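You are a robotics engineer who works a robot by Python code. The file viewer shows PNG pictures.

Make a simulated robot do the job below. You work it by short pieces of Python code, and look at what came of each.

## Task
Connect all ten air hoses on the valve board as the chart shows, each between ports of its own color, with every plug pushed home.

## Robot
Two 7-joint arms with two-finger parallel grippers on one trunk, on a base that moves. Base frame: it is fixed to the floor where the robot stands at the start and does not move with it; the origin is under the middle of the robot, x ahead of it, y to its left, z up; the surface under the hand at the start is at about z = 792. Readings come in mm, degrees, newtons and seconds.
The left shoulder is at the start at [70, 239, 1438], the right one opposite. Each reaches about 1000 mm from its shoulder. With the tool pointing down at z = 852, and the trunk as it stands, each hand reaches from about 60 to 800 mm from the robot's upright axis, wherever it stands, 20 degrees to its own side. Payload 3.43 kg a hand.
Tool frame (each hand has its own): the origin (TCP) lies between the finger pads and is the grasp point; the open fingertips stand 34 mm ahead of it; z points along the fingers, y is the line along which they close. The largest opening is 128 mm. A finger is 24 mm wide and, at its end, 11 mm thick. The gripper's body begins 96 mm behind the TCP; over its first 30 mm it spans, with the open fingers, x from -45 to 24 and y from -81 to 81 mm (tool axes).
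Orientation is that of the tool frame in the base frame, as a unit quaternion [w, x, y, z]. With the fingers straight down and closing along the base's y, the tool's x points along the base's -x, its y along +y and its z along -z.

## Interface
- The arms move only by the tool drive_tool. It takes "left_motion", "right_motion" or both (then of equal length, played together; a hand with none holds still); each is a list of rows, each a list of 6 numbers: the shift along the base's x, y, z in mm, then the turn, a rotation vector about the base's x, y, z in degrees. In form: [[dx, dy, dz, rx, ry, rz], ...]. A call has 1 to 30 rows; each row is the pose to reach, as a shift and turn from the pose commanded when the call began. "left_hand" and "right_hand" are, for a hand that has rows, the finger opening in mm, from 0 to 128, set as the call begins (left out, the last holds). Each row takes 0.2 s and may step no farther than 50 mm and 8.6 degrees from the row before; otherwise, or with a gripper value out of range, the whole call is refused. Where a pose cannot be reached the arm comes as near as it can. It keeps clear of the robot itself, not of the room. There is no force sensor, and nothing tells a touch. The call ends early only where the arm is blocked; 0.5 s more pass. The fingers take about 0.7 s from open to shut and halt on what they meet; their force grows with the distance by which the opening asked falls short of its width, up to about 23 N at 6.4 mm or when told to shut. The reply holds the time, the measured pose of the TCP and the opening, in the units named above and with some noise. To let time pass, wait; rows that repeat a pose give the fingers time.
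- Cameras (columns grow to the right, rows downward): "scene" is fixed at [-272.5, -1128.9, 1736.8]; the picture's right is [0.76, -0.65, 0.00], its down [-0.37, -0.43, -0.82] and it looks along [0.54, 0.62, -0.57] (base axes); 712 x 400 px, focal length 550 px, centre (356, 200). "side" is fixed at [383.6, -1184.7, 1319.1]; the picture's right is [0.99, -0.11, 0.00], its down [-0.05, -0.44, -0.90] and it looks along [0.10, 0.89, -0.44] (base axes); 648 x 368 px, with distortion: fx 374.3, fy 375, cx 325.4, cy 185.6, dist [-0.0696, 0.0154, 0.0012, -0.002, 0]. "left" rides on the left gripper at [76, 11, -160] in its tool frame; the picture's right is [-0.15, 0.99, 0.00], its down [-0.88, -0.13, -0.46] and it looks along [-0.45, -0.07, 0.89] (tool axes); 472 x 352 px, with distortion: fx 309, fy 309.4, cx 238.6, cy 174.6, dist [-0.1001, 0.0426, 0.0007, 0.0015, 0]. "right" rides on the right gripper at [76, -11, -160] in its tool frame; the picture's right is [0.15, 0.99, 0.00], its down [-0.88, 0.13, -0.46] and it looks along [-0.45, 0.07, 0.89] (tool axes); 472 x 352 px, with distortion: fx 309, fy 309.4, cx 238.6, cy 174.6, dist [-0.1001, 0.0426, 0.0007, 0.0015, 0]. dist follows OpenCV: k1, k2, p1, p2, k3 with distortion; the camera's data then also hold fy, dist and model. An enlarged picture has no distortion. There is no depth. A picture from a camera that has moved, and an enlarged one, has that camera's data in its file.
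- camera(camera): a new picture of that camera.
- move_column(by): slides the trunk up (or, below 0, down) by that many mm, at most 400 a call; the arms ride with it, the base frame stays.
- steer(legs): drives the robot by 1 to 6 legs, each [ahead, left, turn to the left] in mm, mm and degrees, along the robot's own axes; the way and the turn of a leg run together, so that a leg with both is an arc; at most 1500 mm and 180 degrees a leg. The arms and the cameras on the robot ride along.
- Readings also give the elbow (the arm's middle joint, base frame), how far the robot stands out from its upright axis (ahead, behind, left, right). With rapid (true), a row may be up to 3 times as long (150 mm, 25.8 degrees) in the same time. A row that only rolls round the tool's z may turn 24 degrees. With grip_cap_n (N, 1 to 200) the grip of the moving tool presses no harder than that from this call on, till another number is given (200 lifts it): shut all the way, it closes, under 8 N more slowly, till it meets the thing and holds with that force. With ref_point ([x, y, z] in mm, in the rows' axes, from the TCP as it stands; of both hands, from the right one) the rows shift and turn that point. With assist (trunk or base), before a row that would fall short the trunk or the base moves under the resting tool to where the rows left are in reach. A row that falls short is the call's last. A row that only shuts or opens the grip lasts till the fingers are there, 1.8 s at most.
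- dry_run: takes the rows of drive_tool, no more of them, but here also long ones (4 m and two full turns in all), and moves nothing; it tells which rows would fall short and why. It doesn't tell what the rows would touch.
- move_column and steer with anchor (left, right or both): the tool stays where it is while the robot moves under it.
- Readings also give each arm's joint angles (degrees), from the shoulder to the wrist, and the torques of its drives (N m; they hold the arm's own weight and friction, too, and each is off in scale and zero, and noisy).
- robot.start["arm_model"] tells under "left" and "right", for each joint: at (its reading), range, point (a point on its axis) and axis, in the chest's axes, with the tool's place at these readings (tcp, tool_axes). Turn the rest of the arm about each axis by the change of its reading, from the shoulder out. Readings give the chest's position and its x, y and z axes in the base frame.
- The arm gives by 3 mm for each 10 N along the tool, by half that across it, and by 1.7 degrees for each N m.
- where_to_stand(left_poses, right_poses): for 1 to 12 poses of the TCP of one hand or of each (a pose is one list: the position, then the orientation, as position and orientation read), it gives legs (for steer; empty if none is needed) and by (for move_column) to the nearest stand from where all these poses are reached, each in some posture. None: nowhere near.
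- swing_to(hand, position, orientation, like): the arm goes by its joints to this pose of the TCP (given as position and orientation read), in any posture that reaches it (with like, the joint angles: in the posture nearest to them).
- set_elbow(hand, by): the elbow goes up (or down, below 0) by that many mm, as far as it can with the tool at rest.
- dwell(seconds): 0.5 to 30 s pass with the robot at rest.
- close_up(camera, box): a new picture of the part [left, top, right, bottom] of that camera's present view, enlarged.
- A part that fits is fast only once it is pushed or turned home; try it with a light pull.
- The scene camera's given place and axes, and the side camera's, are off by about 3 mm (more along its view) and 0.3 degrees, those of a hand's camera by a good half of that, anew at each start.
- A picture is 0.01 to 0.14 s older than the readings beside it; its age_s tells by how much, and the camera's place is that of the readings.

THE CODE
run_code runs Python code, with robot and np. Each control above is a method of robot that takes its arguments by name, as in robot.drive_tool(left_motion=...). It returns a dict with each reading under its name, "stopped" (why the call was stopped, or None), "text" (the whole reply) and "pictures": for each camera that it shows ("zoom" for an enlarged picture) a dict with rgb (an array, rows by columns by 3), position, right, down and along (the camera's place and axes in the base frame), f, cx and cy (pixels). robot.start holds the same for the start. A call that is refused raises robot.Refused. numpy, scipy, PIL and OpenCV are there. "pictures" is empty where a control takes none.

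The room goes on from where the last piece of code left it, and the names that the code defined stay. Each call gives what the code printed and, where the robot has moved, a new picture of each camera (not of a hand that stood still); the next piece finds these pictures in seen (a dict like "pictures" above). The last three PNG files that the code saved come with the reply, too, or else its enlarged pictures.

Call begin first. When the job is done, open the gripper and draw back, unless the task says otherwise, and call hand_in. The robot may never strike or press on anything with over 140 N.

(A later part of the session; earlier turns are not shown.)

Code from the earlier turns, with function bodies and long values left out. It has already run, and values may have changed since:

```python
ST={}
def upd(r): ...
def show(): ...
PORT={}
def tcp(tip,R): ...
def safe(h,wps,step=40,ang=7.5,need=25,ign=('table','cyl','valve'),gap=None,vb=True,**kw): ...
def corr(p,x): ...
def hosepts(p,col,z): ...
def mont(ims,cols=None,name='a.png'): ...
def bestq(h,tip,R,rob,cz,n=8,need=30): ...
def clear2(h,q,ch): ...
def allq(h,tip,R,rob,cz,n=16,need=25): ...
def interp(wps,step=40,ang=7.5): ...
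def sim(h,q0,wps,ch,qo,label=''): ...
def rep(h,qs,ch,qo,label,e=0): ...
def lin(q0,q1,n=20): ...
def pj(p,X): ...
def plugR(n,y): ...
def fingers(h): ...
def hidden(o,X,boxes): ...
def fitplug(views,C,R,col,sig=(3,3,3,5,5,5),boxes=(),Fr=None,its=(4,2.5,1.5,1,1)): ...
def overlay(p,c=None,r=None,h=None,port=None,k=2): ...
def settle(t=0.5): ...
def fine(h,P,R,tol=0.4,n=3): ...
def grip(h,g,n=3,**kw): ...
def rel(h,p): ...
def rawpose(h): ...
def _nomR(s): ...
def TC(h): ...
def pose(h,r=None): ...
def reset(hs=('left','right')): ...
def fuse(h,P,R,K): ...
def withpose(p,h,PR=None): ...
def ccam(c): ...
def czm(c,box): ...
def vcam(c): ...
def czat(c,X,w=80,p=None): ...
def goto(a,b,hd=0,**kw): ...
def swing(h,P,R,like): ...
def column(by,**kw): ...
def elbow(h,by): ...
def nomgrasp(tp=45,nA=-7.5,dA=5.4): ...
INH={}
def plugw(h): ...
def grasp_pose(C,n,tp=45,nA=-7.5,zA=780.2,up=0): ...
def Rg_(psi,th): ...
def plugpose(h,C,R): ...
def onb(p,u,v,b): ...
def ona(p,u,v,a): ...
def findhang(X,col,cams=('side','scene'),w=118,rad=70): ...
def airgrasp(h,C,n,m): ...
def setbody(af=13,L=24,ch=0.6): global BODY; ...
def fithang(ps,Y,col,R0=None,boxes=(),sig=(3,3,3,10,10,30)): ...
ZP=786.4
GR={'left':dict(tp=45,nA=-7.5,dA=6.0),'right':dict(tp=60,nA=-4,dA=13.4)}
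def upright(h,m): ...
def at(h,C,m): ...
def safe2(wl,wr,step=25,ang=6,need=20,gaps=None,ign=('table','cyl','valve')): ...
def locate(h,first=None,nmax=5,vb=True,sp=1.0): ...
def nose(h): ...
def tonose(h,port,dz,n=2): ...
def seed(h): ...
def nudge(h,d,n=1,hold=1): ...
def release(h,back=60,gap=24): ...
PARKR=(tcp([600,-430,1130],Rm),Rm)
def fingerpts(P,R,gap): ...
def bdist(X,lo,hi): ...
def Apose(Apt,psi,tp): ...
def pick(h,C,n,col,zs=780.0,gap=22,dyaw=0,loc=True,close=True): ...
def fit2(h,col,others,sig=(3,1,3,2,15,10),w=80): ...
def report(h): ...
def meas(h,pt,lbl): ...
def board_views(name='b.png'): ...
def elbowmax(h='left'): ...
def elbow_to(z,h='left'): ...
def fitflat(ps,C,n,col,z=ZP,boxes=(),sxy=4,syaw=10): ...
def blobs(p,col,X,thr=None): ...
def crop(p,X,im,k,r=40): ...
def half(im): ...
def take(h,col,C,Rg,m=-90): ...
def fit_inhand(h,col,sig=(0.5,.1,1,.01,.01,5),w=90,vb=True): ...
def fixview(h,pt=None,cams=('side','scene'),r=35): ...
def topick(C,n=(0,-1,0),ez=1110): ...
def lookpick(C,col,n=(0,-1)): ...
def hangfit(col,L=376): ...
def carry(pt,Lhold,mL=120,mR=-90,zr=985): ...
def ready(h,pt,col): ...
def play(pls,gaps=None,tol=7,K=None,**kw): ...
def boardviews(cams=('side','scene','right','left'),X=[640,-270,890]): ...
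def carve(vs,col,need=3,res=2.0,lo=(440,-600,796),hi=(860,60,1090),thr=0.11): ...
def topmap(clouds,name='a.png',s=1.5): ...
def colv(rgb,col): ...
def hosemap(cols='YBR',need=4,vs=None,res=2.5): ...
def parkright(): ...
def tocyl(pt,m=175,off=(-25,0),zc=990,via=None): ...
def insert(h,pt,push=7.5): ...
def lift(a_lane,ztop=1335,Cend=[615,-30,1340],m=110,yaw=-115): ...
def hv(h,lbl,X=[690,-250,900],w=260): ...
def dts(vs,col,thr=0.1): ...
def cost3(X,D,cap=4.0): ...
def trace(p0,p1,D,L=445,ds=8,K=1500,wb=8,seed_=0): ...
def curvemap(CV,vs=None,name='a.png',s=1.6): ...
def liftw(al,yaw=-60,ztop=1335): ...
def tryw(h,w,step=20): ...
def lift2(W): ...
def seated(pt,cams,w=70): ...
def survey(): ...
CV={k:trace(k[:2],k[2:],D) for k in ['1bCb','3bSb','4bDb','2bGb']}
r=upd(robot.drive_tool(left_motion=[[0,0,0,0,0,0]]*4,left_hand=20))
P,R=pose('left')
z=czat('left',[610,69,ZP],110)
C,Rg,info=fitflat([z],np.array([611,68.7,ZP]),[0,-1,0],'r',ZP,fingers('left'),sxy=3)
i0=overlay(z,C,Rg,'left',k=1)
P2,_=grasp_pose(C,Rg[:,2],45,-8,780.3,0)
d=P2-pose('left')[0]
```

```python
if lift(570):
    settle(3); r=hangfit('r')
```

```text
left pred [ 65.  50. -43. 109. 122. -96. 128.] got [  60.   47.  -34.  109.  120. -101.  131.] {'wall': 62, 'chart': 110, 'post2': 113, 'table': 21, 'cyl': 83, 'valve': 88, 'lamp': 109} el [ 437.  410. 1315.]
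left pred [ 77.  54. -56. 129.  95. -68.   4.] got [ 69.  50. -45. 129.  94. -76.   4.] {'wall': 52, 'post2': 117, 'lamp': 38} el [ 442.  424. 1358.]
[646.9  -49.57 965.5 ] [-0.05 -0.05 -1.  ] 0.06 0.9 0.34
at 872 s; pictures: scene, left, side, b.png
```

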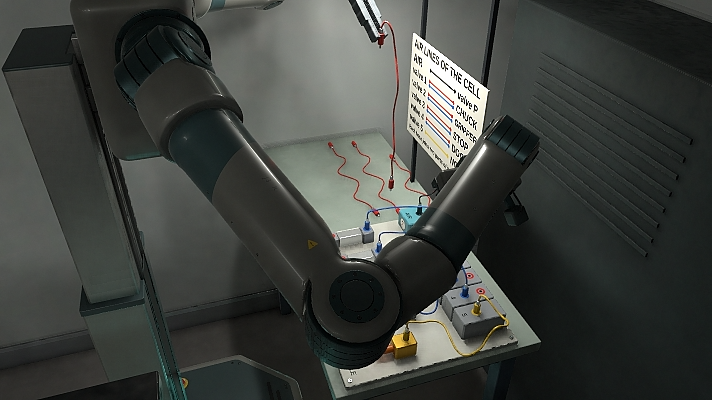

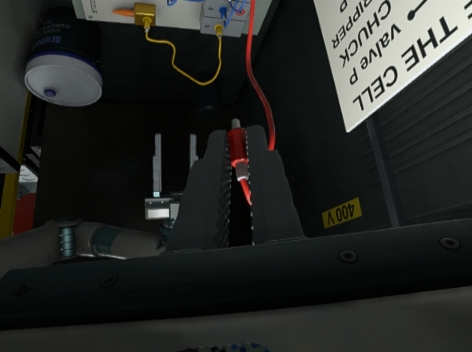

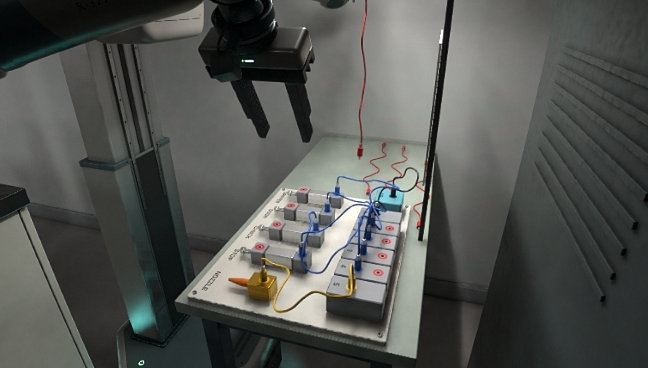

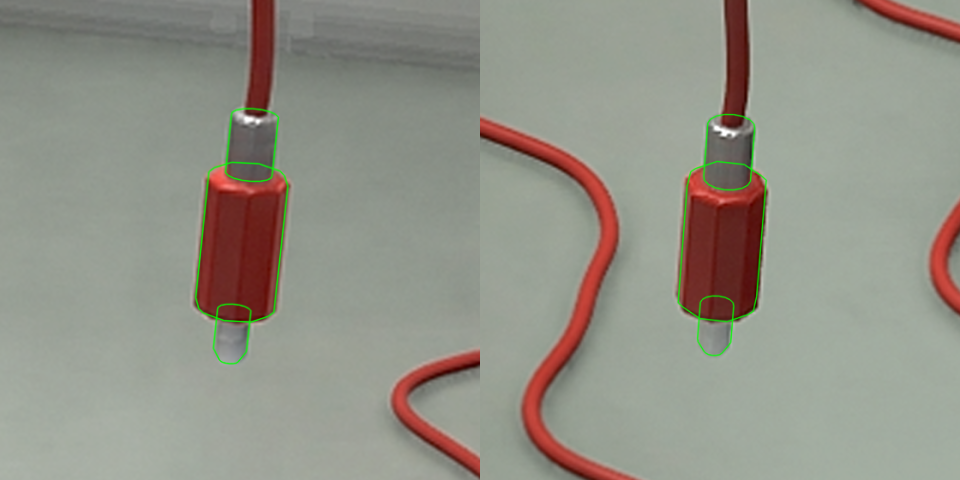

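```python
ok=take('right','r',r[0],r[1]); print(ok)
X=PORT['1r']
for m in [-90,-80]:
    print(m); tryw('right',[at('right',[690,-215,1015],-90),at('right',[772,-212,985],m),at('right',[772,-205,875],m),at('right',X+[0,0,33],m),at('right',X+[0,0,12],m)])
```

```text
locate right ['Gr'] d [ 1.02  0.43 -0.3   0.01 -0.04 -0.02] sd [0.62 0.64 0.79] res 0.01
[-0.53  0.33  0.07] 0.06 0.89
resid [ 1.46 -0.23 -0.61] 0.08 0.92
gap 12.2
inhand right dx [ 0.   -0.1  -0.16  0.    0.    1.39] [21] 0.04 0.95
right tilt 30.2 corners n [np.float64(-4.0), np.float64(8.1)] c [ 1.66  0.26 30.62]
True
-90
{'chart': 42, 'post1': 65, 'table': 70, 'valve': 7} 0.0 [ 44.  16. -59.  61.  62. -81. -66.] [ 52.  33. -53.  97.  78. -65. -30.] [ 45.  21. -59.  63.  76. -65. -64.]
-80
{'chart': 34, 'post1': 65, 'table': 70, 'valve': 7} 0.0 [ 44.  16. -61.  53.  62. -81. -79.] [ 55.  33. -53.  97.  82. -69. -30.] [ 48.  18. -61.  56.  80. -69. -78.]
at 883 s; pictures: scene, right, side, a.png
```

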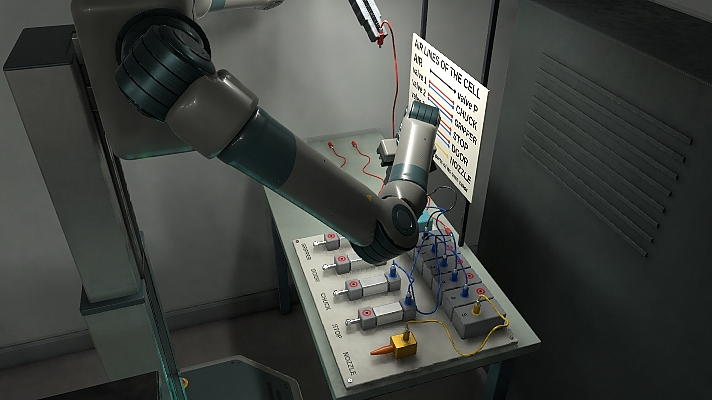

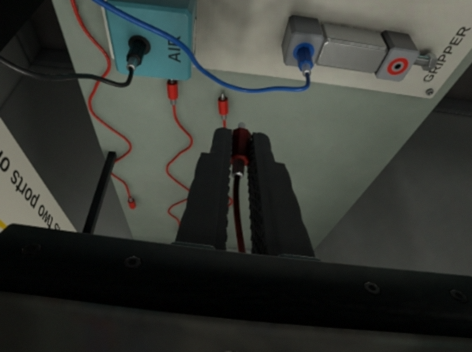

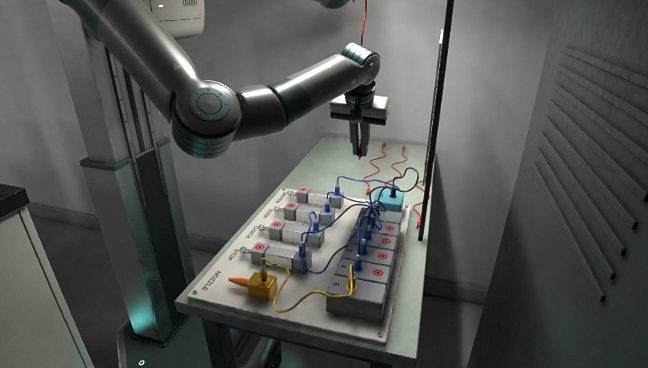

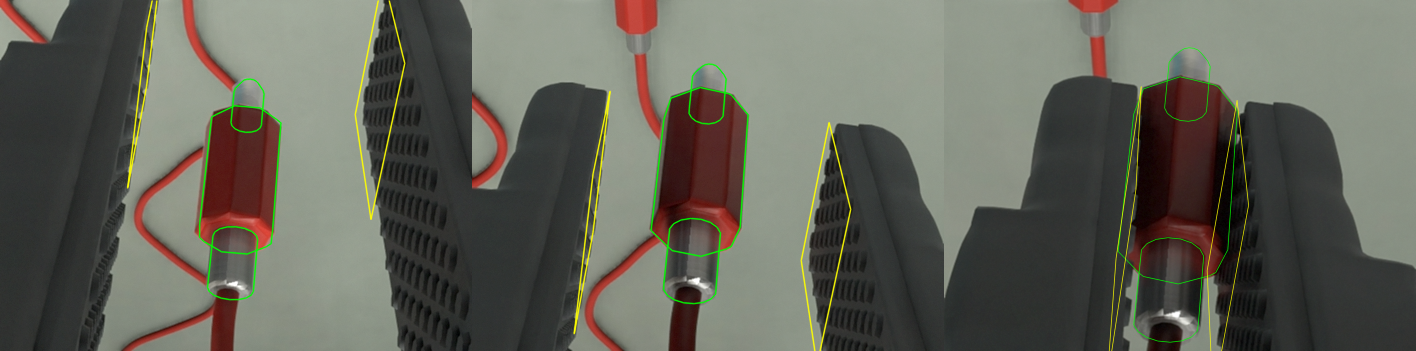

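```python
m=-82
ok=safe2([at('left',[615,-15,1260],110),at('left',[620,0,1165],115),at('left',[620,0,1120],115)],[at('right',[690,-215,1015],-90),at('right',[774,-212,985],m),at('right',[774,-208,930],m)],step=18)
settle(1); locate('right','1r')
mont([czat('scene',np.array([740,-200,930.]),200),czat('side',np.array([740,-200,930.]),160)],name='a.png')
```

```text
{'Lwall': 35, 'Rchart': 39, 'Rpost1': 66} [ 41.  56. -52. 128.  71. -56.  -4.] [ 50.  20. -52.  64.  76. -78. -70.]
locate right ['1r', '2r', 'Gr'] d [-0.02  0.84 -0.9  -0.01 -0.   -0.  ] sd [0.13 0.26 0.42] res 0.05
at 889 s; pictures: scene, right, left, side, a.png
```

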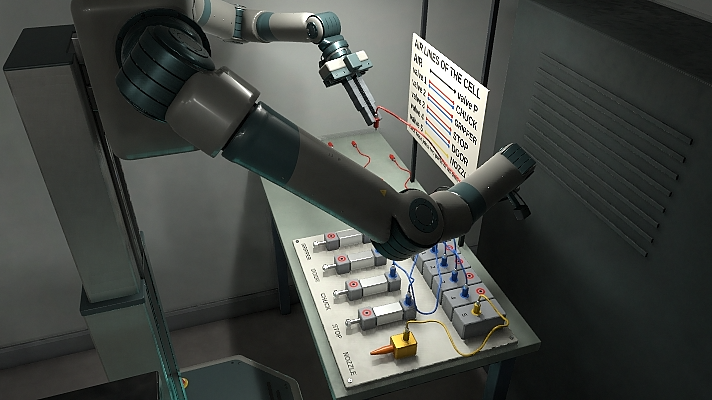

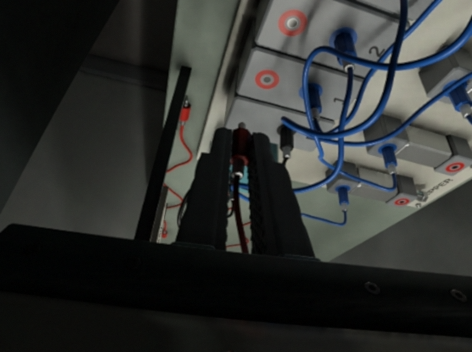

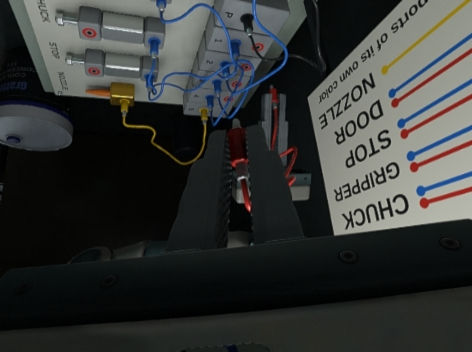

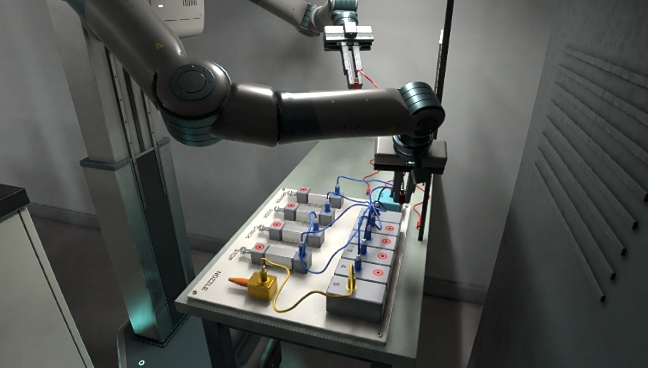

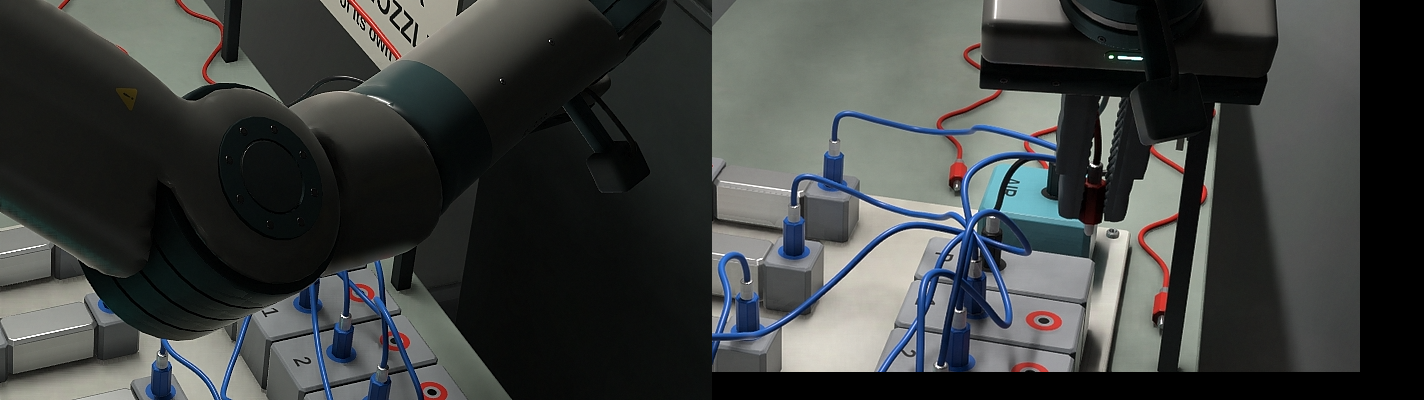

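```python
X=PORT['1r']
ok=safe2([at('left',[620,-5,1070],115),at('left',[610,-5,1065],115)],[at('right',[772,-202,875],m),at('right',X+[0,0,33],m)],step=8)
ready('right','1r','r')
```

```text
{'Lwall': 43, 'Rchart': 37, 'Rpost1': 63} [ 36.  55. -54. 126.  65. -52.  -7.] [ 45.  18. -53.  61.  74. -74. -73.]
locate right ['1r', '2r', 'Gr'] d [ 0.14 -0.11  0.36  0.02 -0.01  0.13] sd [0.09 0.27 0.35] res 0.07
inhand right dx [ 0.05 -0.    0.    0.    0.   -0.18] [21] 0.03 1.0
right tilt 30.2 corners n [np.float64(-4.0), np.float64(8.1)] c [ 1.7   0.36 30.6 ]
[-0.46 -0.37 12.27]
at 893 s; pictures: scene, right, left, side, a.png
```

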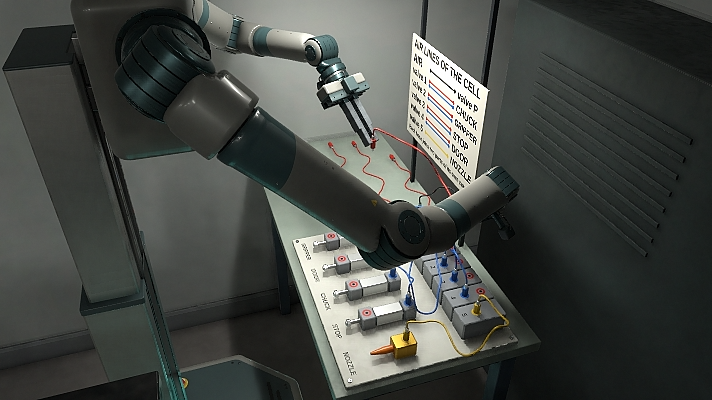

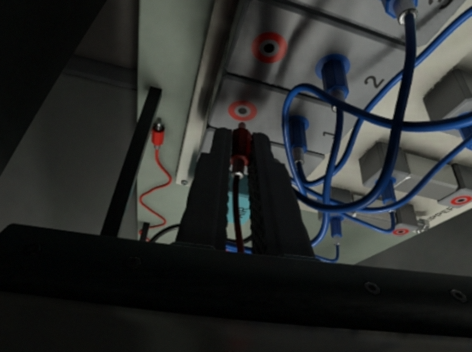

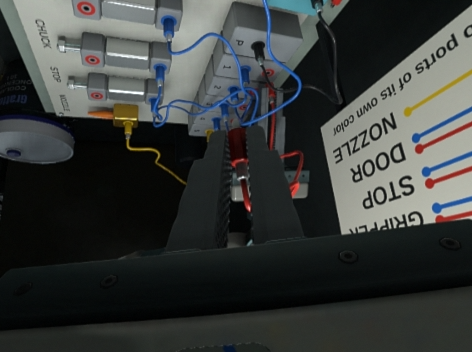

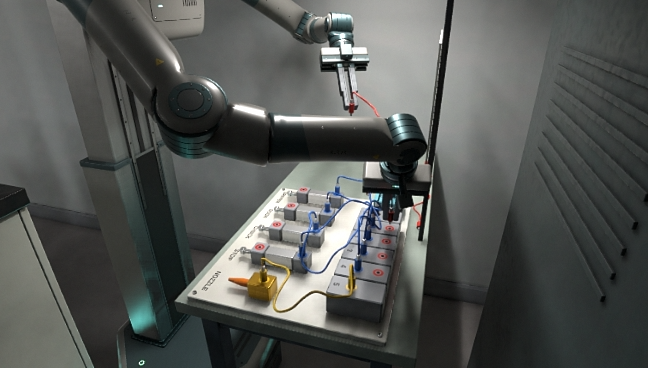

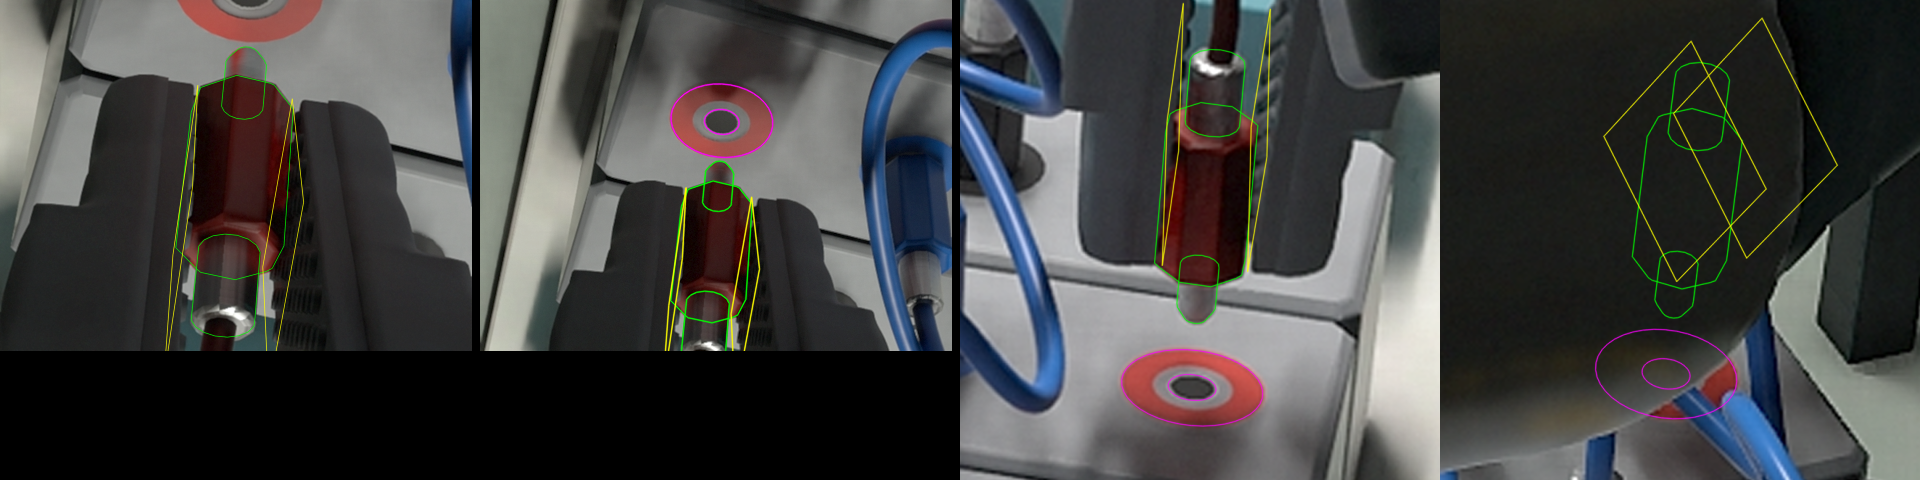

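```python
r=insert('right','1r'); print(r)
if r: release('right',110,gap=20)
```

```text
locate right ['1r', '2r'] d [ 0.13  0.02 -0.36  0.   -0.    0.03] sd [0.14 0.32 0.38] res 0.03
above [0.12 0.02 3.64]
in cmd -4.0 nose [-0.07  0.13 -2.35] dtq [-1.4 -0.3 -1.7 -1.  -0.4  0.1  0.1]
push cmd -16.5 nose [-0.07  0.36 -9.83] dtq [-6.   0.2 -2.6 -3.2 -1.5  0.4  0. ]
pull cmd -6.3 nose [-0.2   0.47 -8.84] dtq [ 5.3 -1.2  2.7  2.6  1.4  0.1  0. ]
True
at 905 s; pictures: scene, right, side, i.png
```

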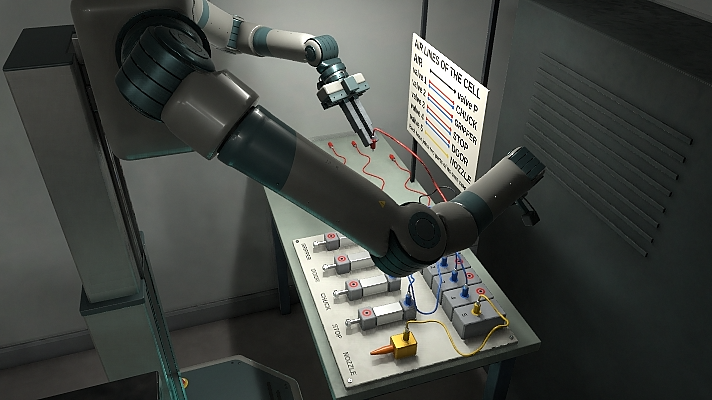

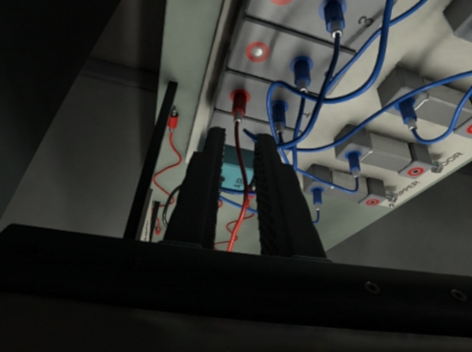

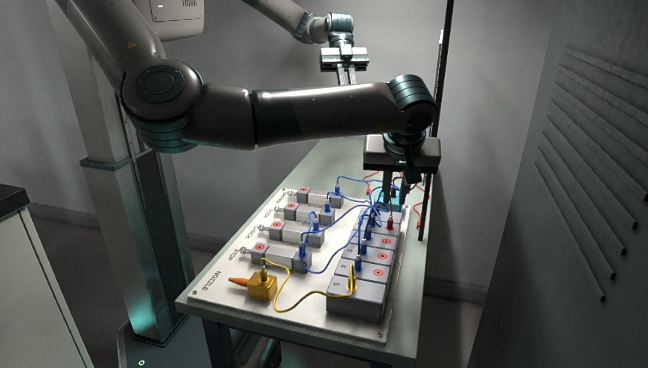

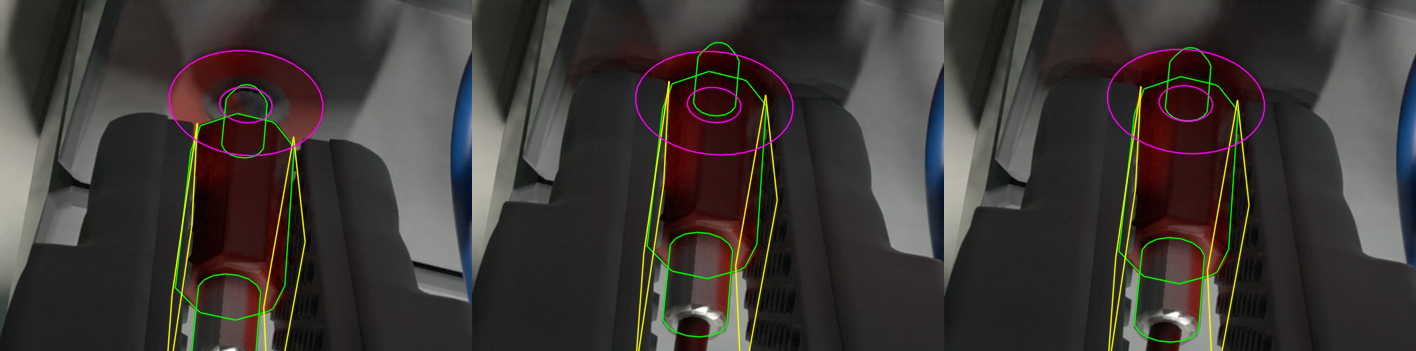

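```python
if parkright():
    if tocyl('Cr',m=160,off=(0,0),via=[at('left',[540,-100,1040],130)]): ready('left','Cr','r')
```

```text
left pred [  4.  10. -71. 110. -29. -74.  54.] got [  3.  10. -70. 110. -30. -74.  53.] {'wall': 57, 'table': 79, 'cyl': 30} el [ 189.  149. 1016.]
locate left ['Cr', 'Dr', 'Sr', '4r'] d [-0.18  0.34 -0.27  0.08 -0.05  0.11] sd [0.14 0.09 0.11] res 0.07
inhand left dx [ 0.06 -0.04 -0.02  0.    0.   -0.63] [21] 0.05 1.0
left tilt 45.0 corners n [np.float64(-8.1), np.float64(8.9)] c [-1.87 -0.72 35.28]
[-0.53  1.02 12.76]
at 916 s; pictures: scene, right, left, side, a.png
```

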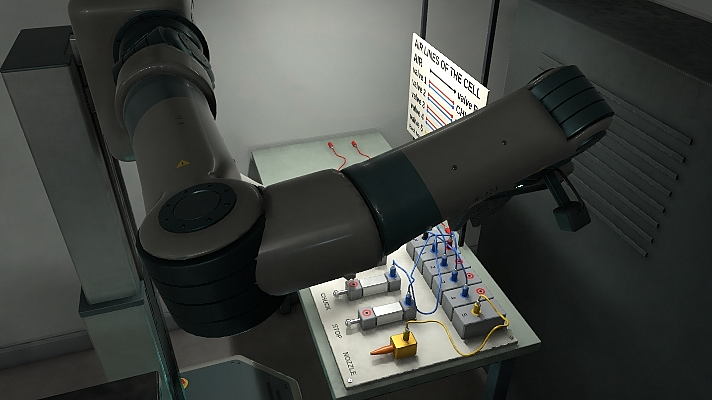

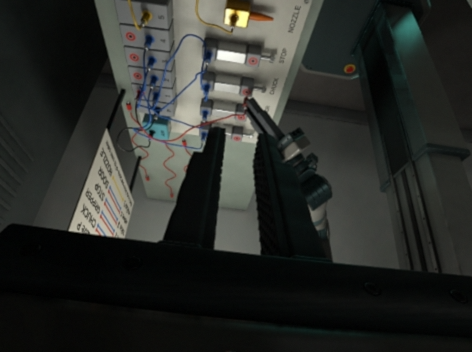

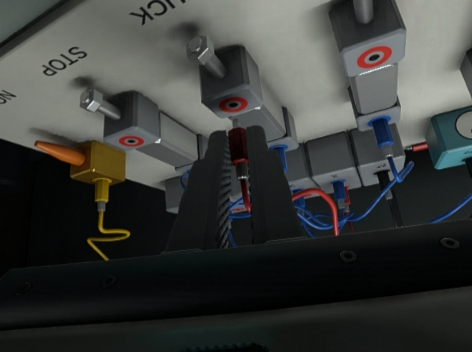

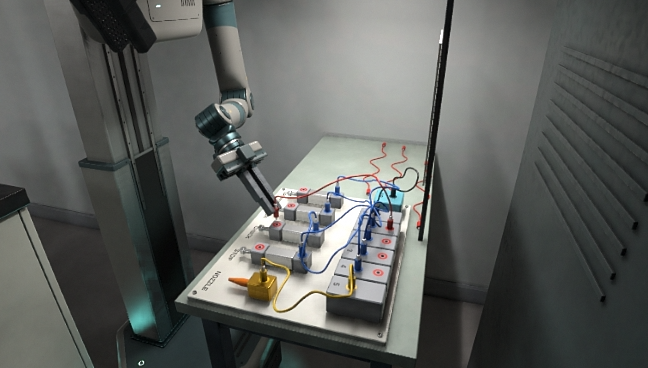

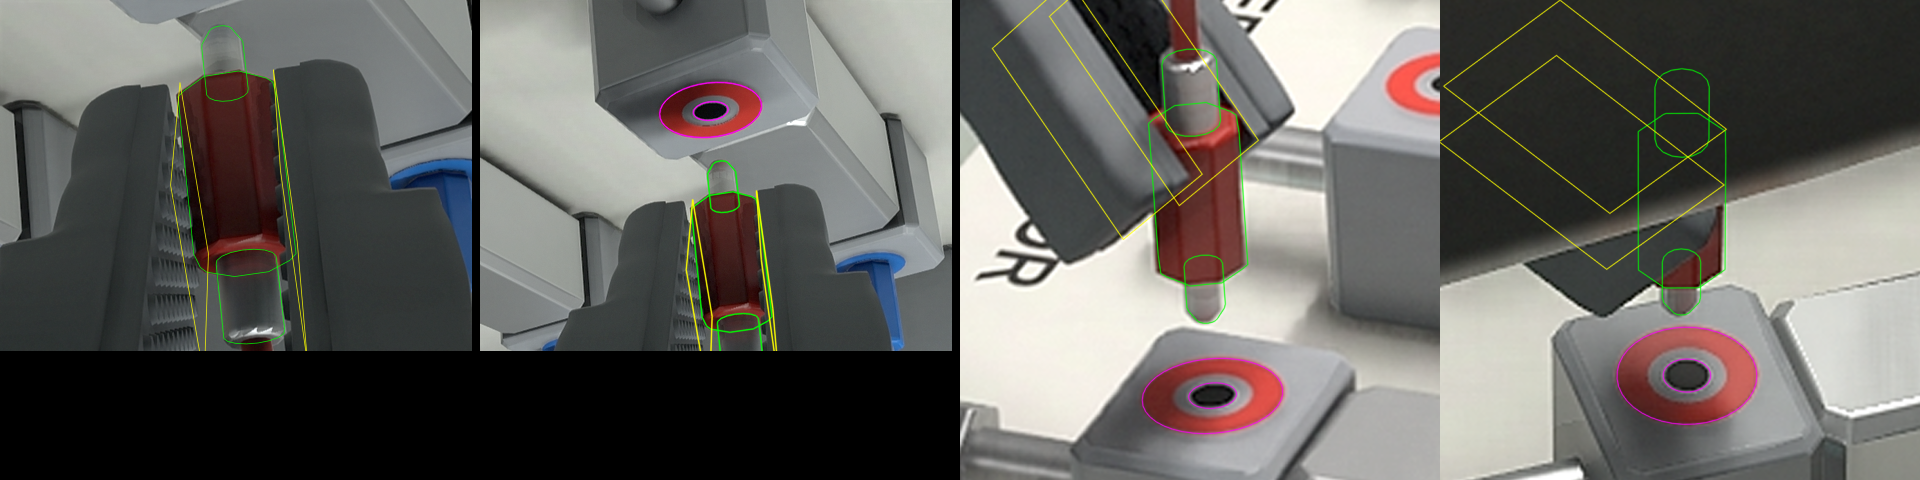

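```python
r=insert('left','Cr'); print(r)
if r: release('left',90)
```

```text
locate left ['Cr', 'Dr', 'Sr'] d [ 0.83 -0.51 -0.26 -0.   -0.01 -0.02] sd [0.18 0.09 0.11] res 0.07
above [0.11 0.15 3.83]
in cmd -4.0 nose [ 0.48  0.03 -2.15] dtq [-2.9 -0.5 -2.3 -2.   0.9 -0.3  0. ]
push cmd -16.5 nose [ 0.39 -0.08 -9.31] dtq [-4.5  1.7 -2.2 -6.1  2.6 -0.8  0. ]
pull cmd -6.3 nose [ 0.37 -0.02 -9.29] dtq [-0.  -2.4 -1.2  2.2 -0.6  0.2  0.1]
True
at 929 s; pictures: scene, left, side, i.png
```

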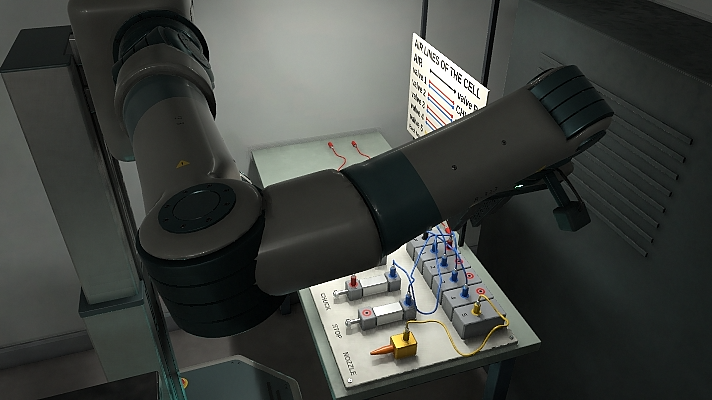

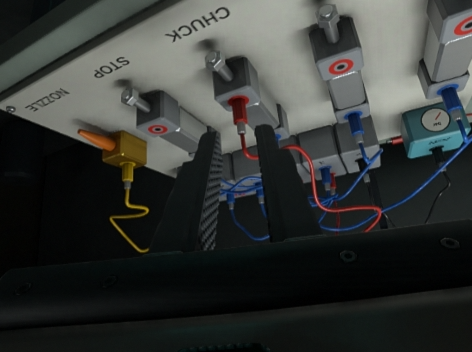

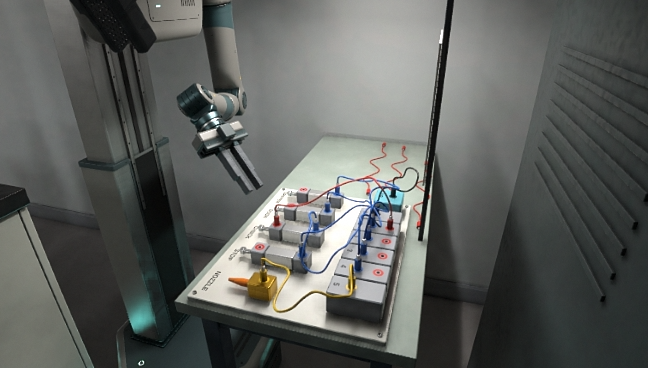

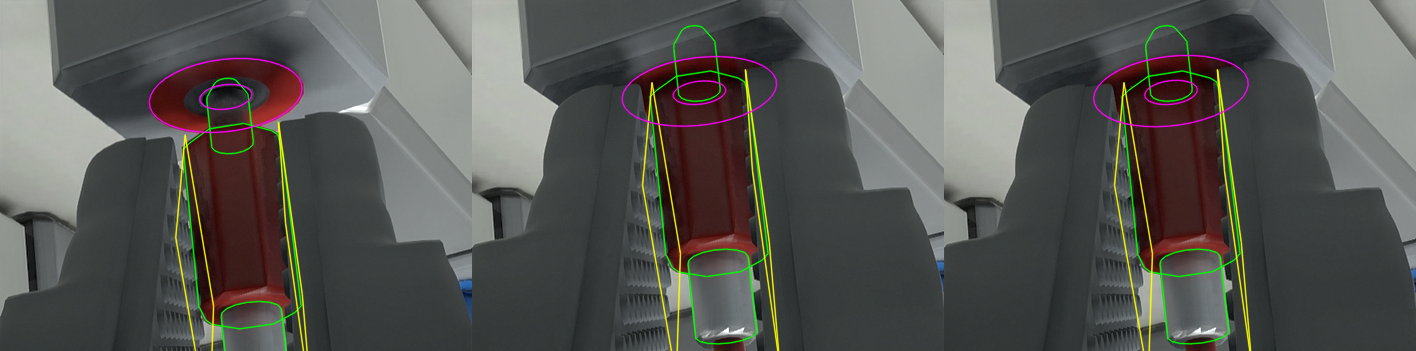

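```python
def leftout():
    P=pose('left')[0]; R=Rg_(135,-38)
    return safe('left',[(tcp([490,min(P[1],-130),1000],R),R),(tcp([560,-130,1030],R),R)],vb=False)
if leftout():
    VL=hv('left','l1',[660,-220,890],400)
    if topick([655,73]):
        safe('right',[PARKR],gap=60)
        C,Rg,info=lookpick([655,73],'r')
```

```text
left pred [  44.   26.  -42.   98.   76. -108.  105.] got [ 50.  31. -54.  98.  82. -99. 106.] {'chart': 62} el [ 461.  311. 1213.]
elbow 345 [ 441.  251. 1151.] [  40.   22.  -35.   98.   71. -114.  102.]
left pred [ 21.  30. -22.  77.  80. -80.  96.] got [ 21.  31. -23.  77.  80. -80.  97.] {'chart': 56, 'post2': 73, 'table': 82, 'cyl': 108, 'valve': 79} el [ 323.  316. 1099.]
right pred [ 39.  63. -36. 112.  98. -83. -52.] got [ 40.  63. -36. 112.  98. -84. -52.] {} el [ 315. -742. 1295.]
locate left ['Gr'] d [-1.27  0.4   0.42 -0.01  0.02 -0.04] sd [0.61 0.69 0.76] res 0.01
[656.12  75.5  786.4 ] [ 0.13 -0.99 -0.  ] 0.14 0.96
at 943 s; pictures: scene, right, left, side, b.png
```

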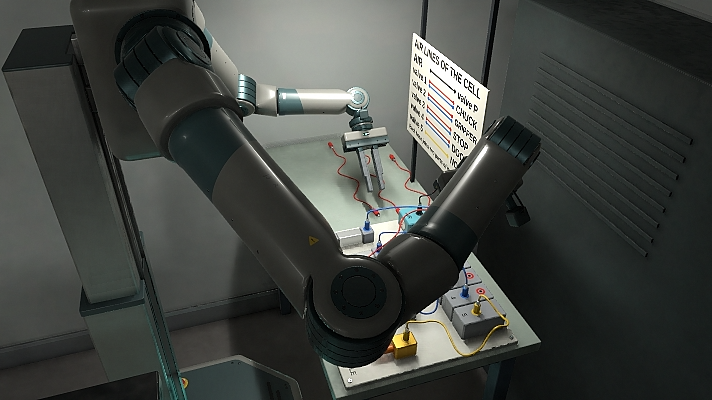

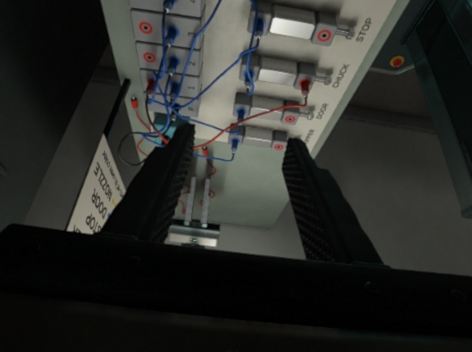

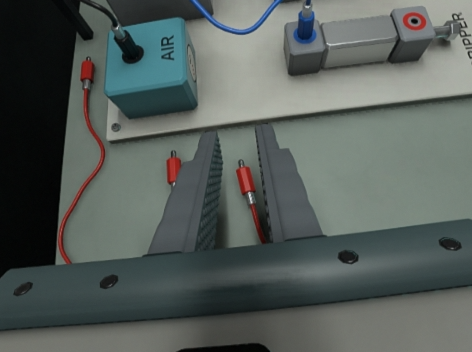

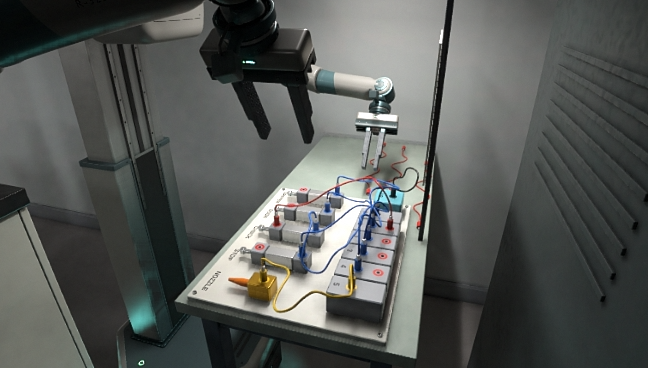

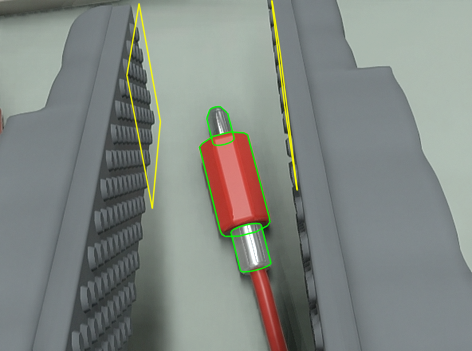

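```python
ok=pick('left',C,Rg[:,2],'r',gap=23); print(ok); report('left')
if ok and abs(INH['left'][0][2]-35.3)<1.6:
    if lift(630,yaw=-95):
        settle(3); r=hangfit('r')
```

```text
no rings
[656.38  75.68 786.4 ] [ 0.13 -0.99 -0.  ] 0.05 0.99 [115]
resid [ 0.25 -0.34  0.  ] 0.04 0.99
gap 12.0
inhand left dx [ 0.15 -0.05  0.59  0.    0.   -2.18] [21] 0.08 1.0
True
left tilt 45.0 corners n [np.float64(-8.6), np.float64(8.4)] c [-1.51 -0.73 35.65]
left pred [ 60.  48. -34. 108. 111. -92. 143.] got [ 56.  44. -25. 109. 108. -99. 145.] {'wall': 73, 'chart': 88, 'post2': 95, 'table': 21, 'cyl': 100, 'valve': 74, 'lamp': 109} el [ 439.  393. 1284.]
left pred [ 78.  54. -57. 129.  96. -68.   4.] got [ 70.  51. -46. 129.  94. -75.   5.] {'wall': 54, 'post2': 116, 'lamp': 35} el [ 442.  424. 1363.]
[644.77 -48.15 966.26] [-0.04 -0.04 -1.  ] 0.04 0.96 0.4
at 971 s; pictures: scene, left, side, a.png, b.png
```

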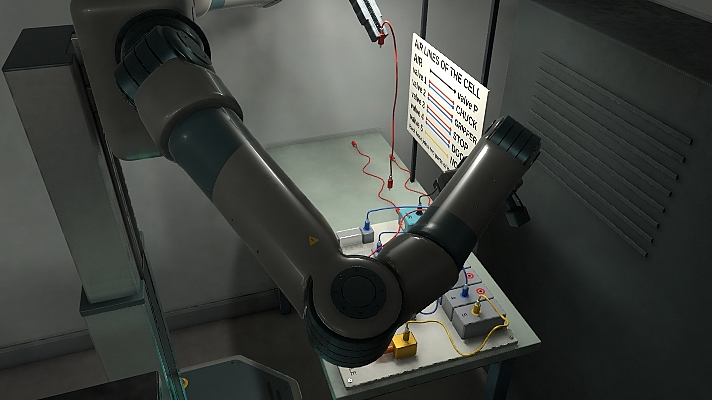

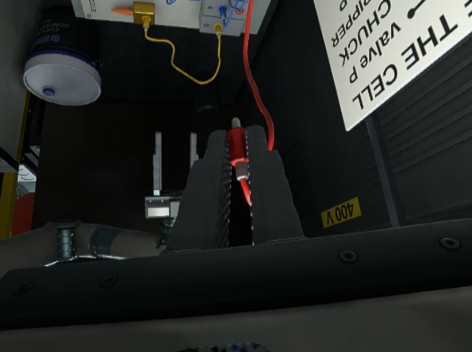

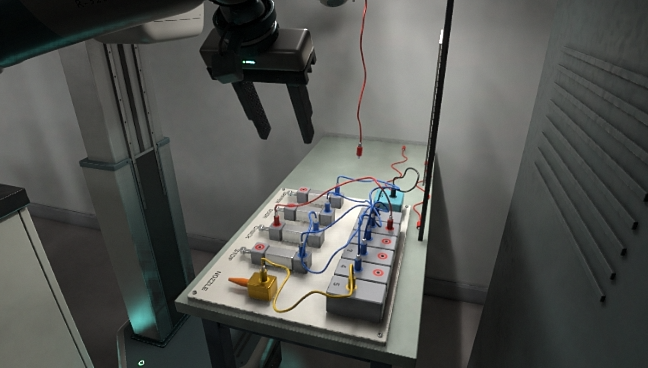

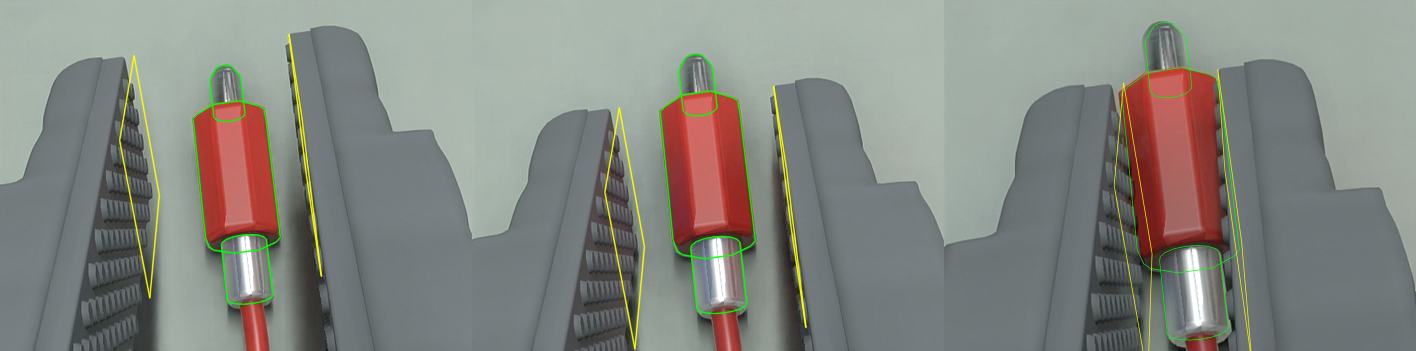

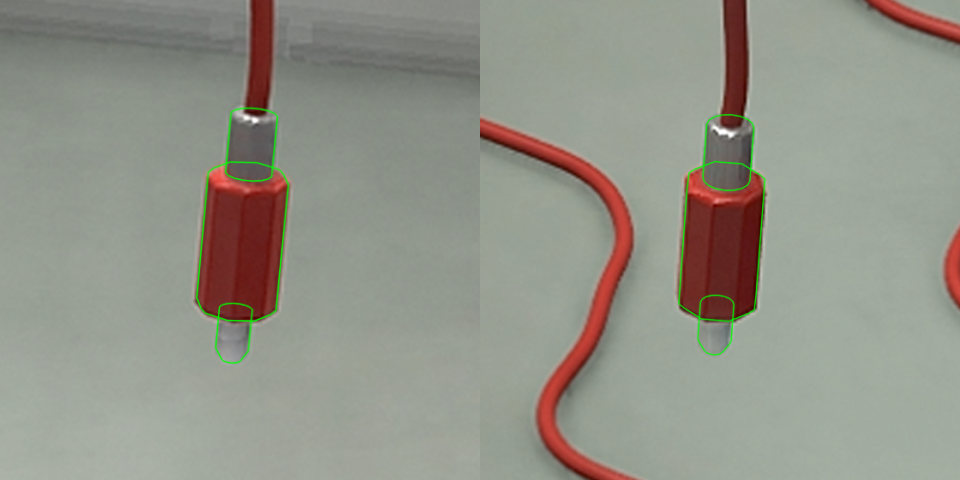

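```python
locate('right',vb=False)
VS=boardviews(('side','scene'))+VL+[('r',czat('right',np.array([640,-200,900.]),330))]
D=dts(VS,'R'); CV['1rCr']=trace('1r','Cr',D)
curvemap({k:v for k,v in CV.items() if k!='1bCb'},[VS[0],VS[4],VS[5]])
```

```text
at 971 s; pictures: a.png, v.png
```

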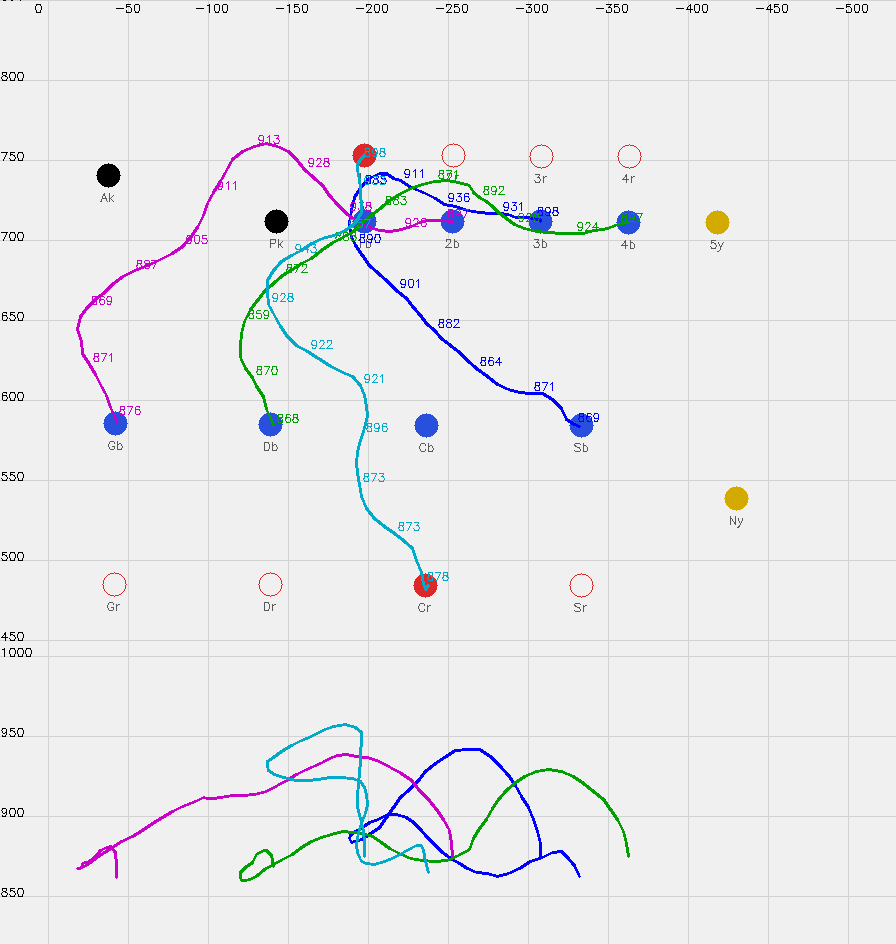

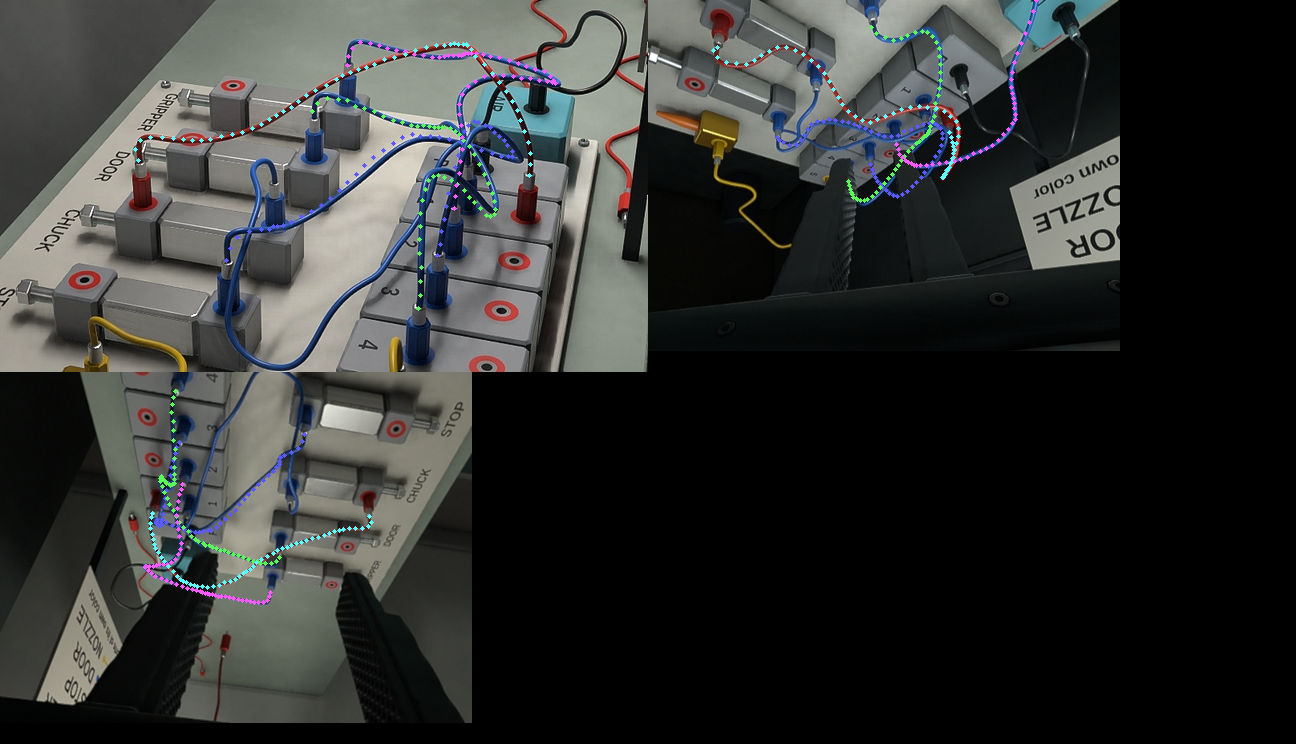

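```python
def carryR(pt,Lh,m=-82):
    X=PORT[pt]; Lh=np.array(Lh,float)
    return safe2([at('left',[615,-25,1335],110),at('left',[615,(Lh[1]-20)/2,1250],110),at('left',Lh+[0,0,100],115),at('left',Lh+[0,0,60],115)],
      [at('right',[650,-75,1005],-90),at('right',[690,max(X[1],-260),1020],-90),at('right',[774,X[1]-8,990],m),at('right',[774,X[1]-5,930],m)],step=18)
def slideR(pt,Lh,m=-82):
    X=PORT[pt]; Lh=np.array(Lh,float)
    ok=safe2([at('left',Lh+[5,0,5],115),at('left',Lh,115)],[at('right',[772,X[1]-3,875],m),at('right',X+[0,0,33],m)],step=8)
    if ok: ready('right',pt,'r')
ok=take('right','r',r[0],r[1]); print(ok)
print({k:round(float(np.linalg.norm(np.diff(v,axis=0),axis=1).sum())) for k,v in CV.items()})
if ok and carryR('2r',[615,-50,1060]):
    settle(1); locate('right','2r'); mont([czat('scene',np.array([740,-200,930.]),200),czat('side',np.array([740,-250,930.]),160)],name='b.png')
```

```text
locate right ['Gr'] d [-0.48  0.52  0.71  0.02  0.03 -0.01] sd [0.6  0.65 0.82] res 0.01
[-0.69  0.13  0.29] 0.06 0.81
resid [ 0.16 -0.32 -0.66] 0.11 0.66
gap 12.7
inhand right dx [ 0.36  0.12  1.75 -0.    0.   15.8 ] [26] 0.05 0.88
right tilt 30.2 corners n [np.float64(-6.5), np.float64(5.6)] c [ 3.47  0.48 32.52]
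True
{'1bCb': 480, '3bSb': 432, '4bDb': 424, '2bGb': 440, '1rCr': 440}
{'Lwall': 58, 'Rchart': 66, 'Rpost1': 79} [ 45.  50. -56. 130.  64. -60.   4.] [ 50.  24. -52.  64.  78. -79. -74.]
locate right ['2r', '3r', 'Dr', 'Gr'] d [ 0.29  0.28  0.34 -0.   -0.03 -0.02] sd [0.11 0.23 0.35] res 0.03
at 988 s; pictures: scene, right, left, side, a.png, b.png
```

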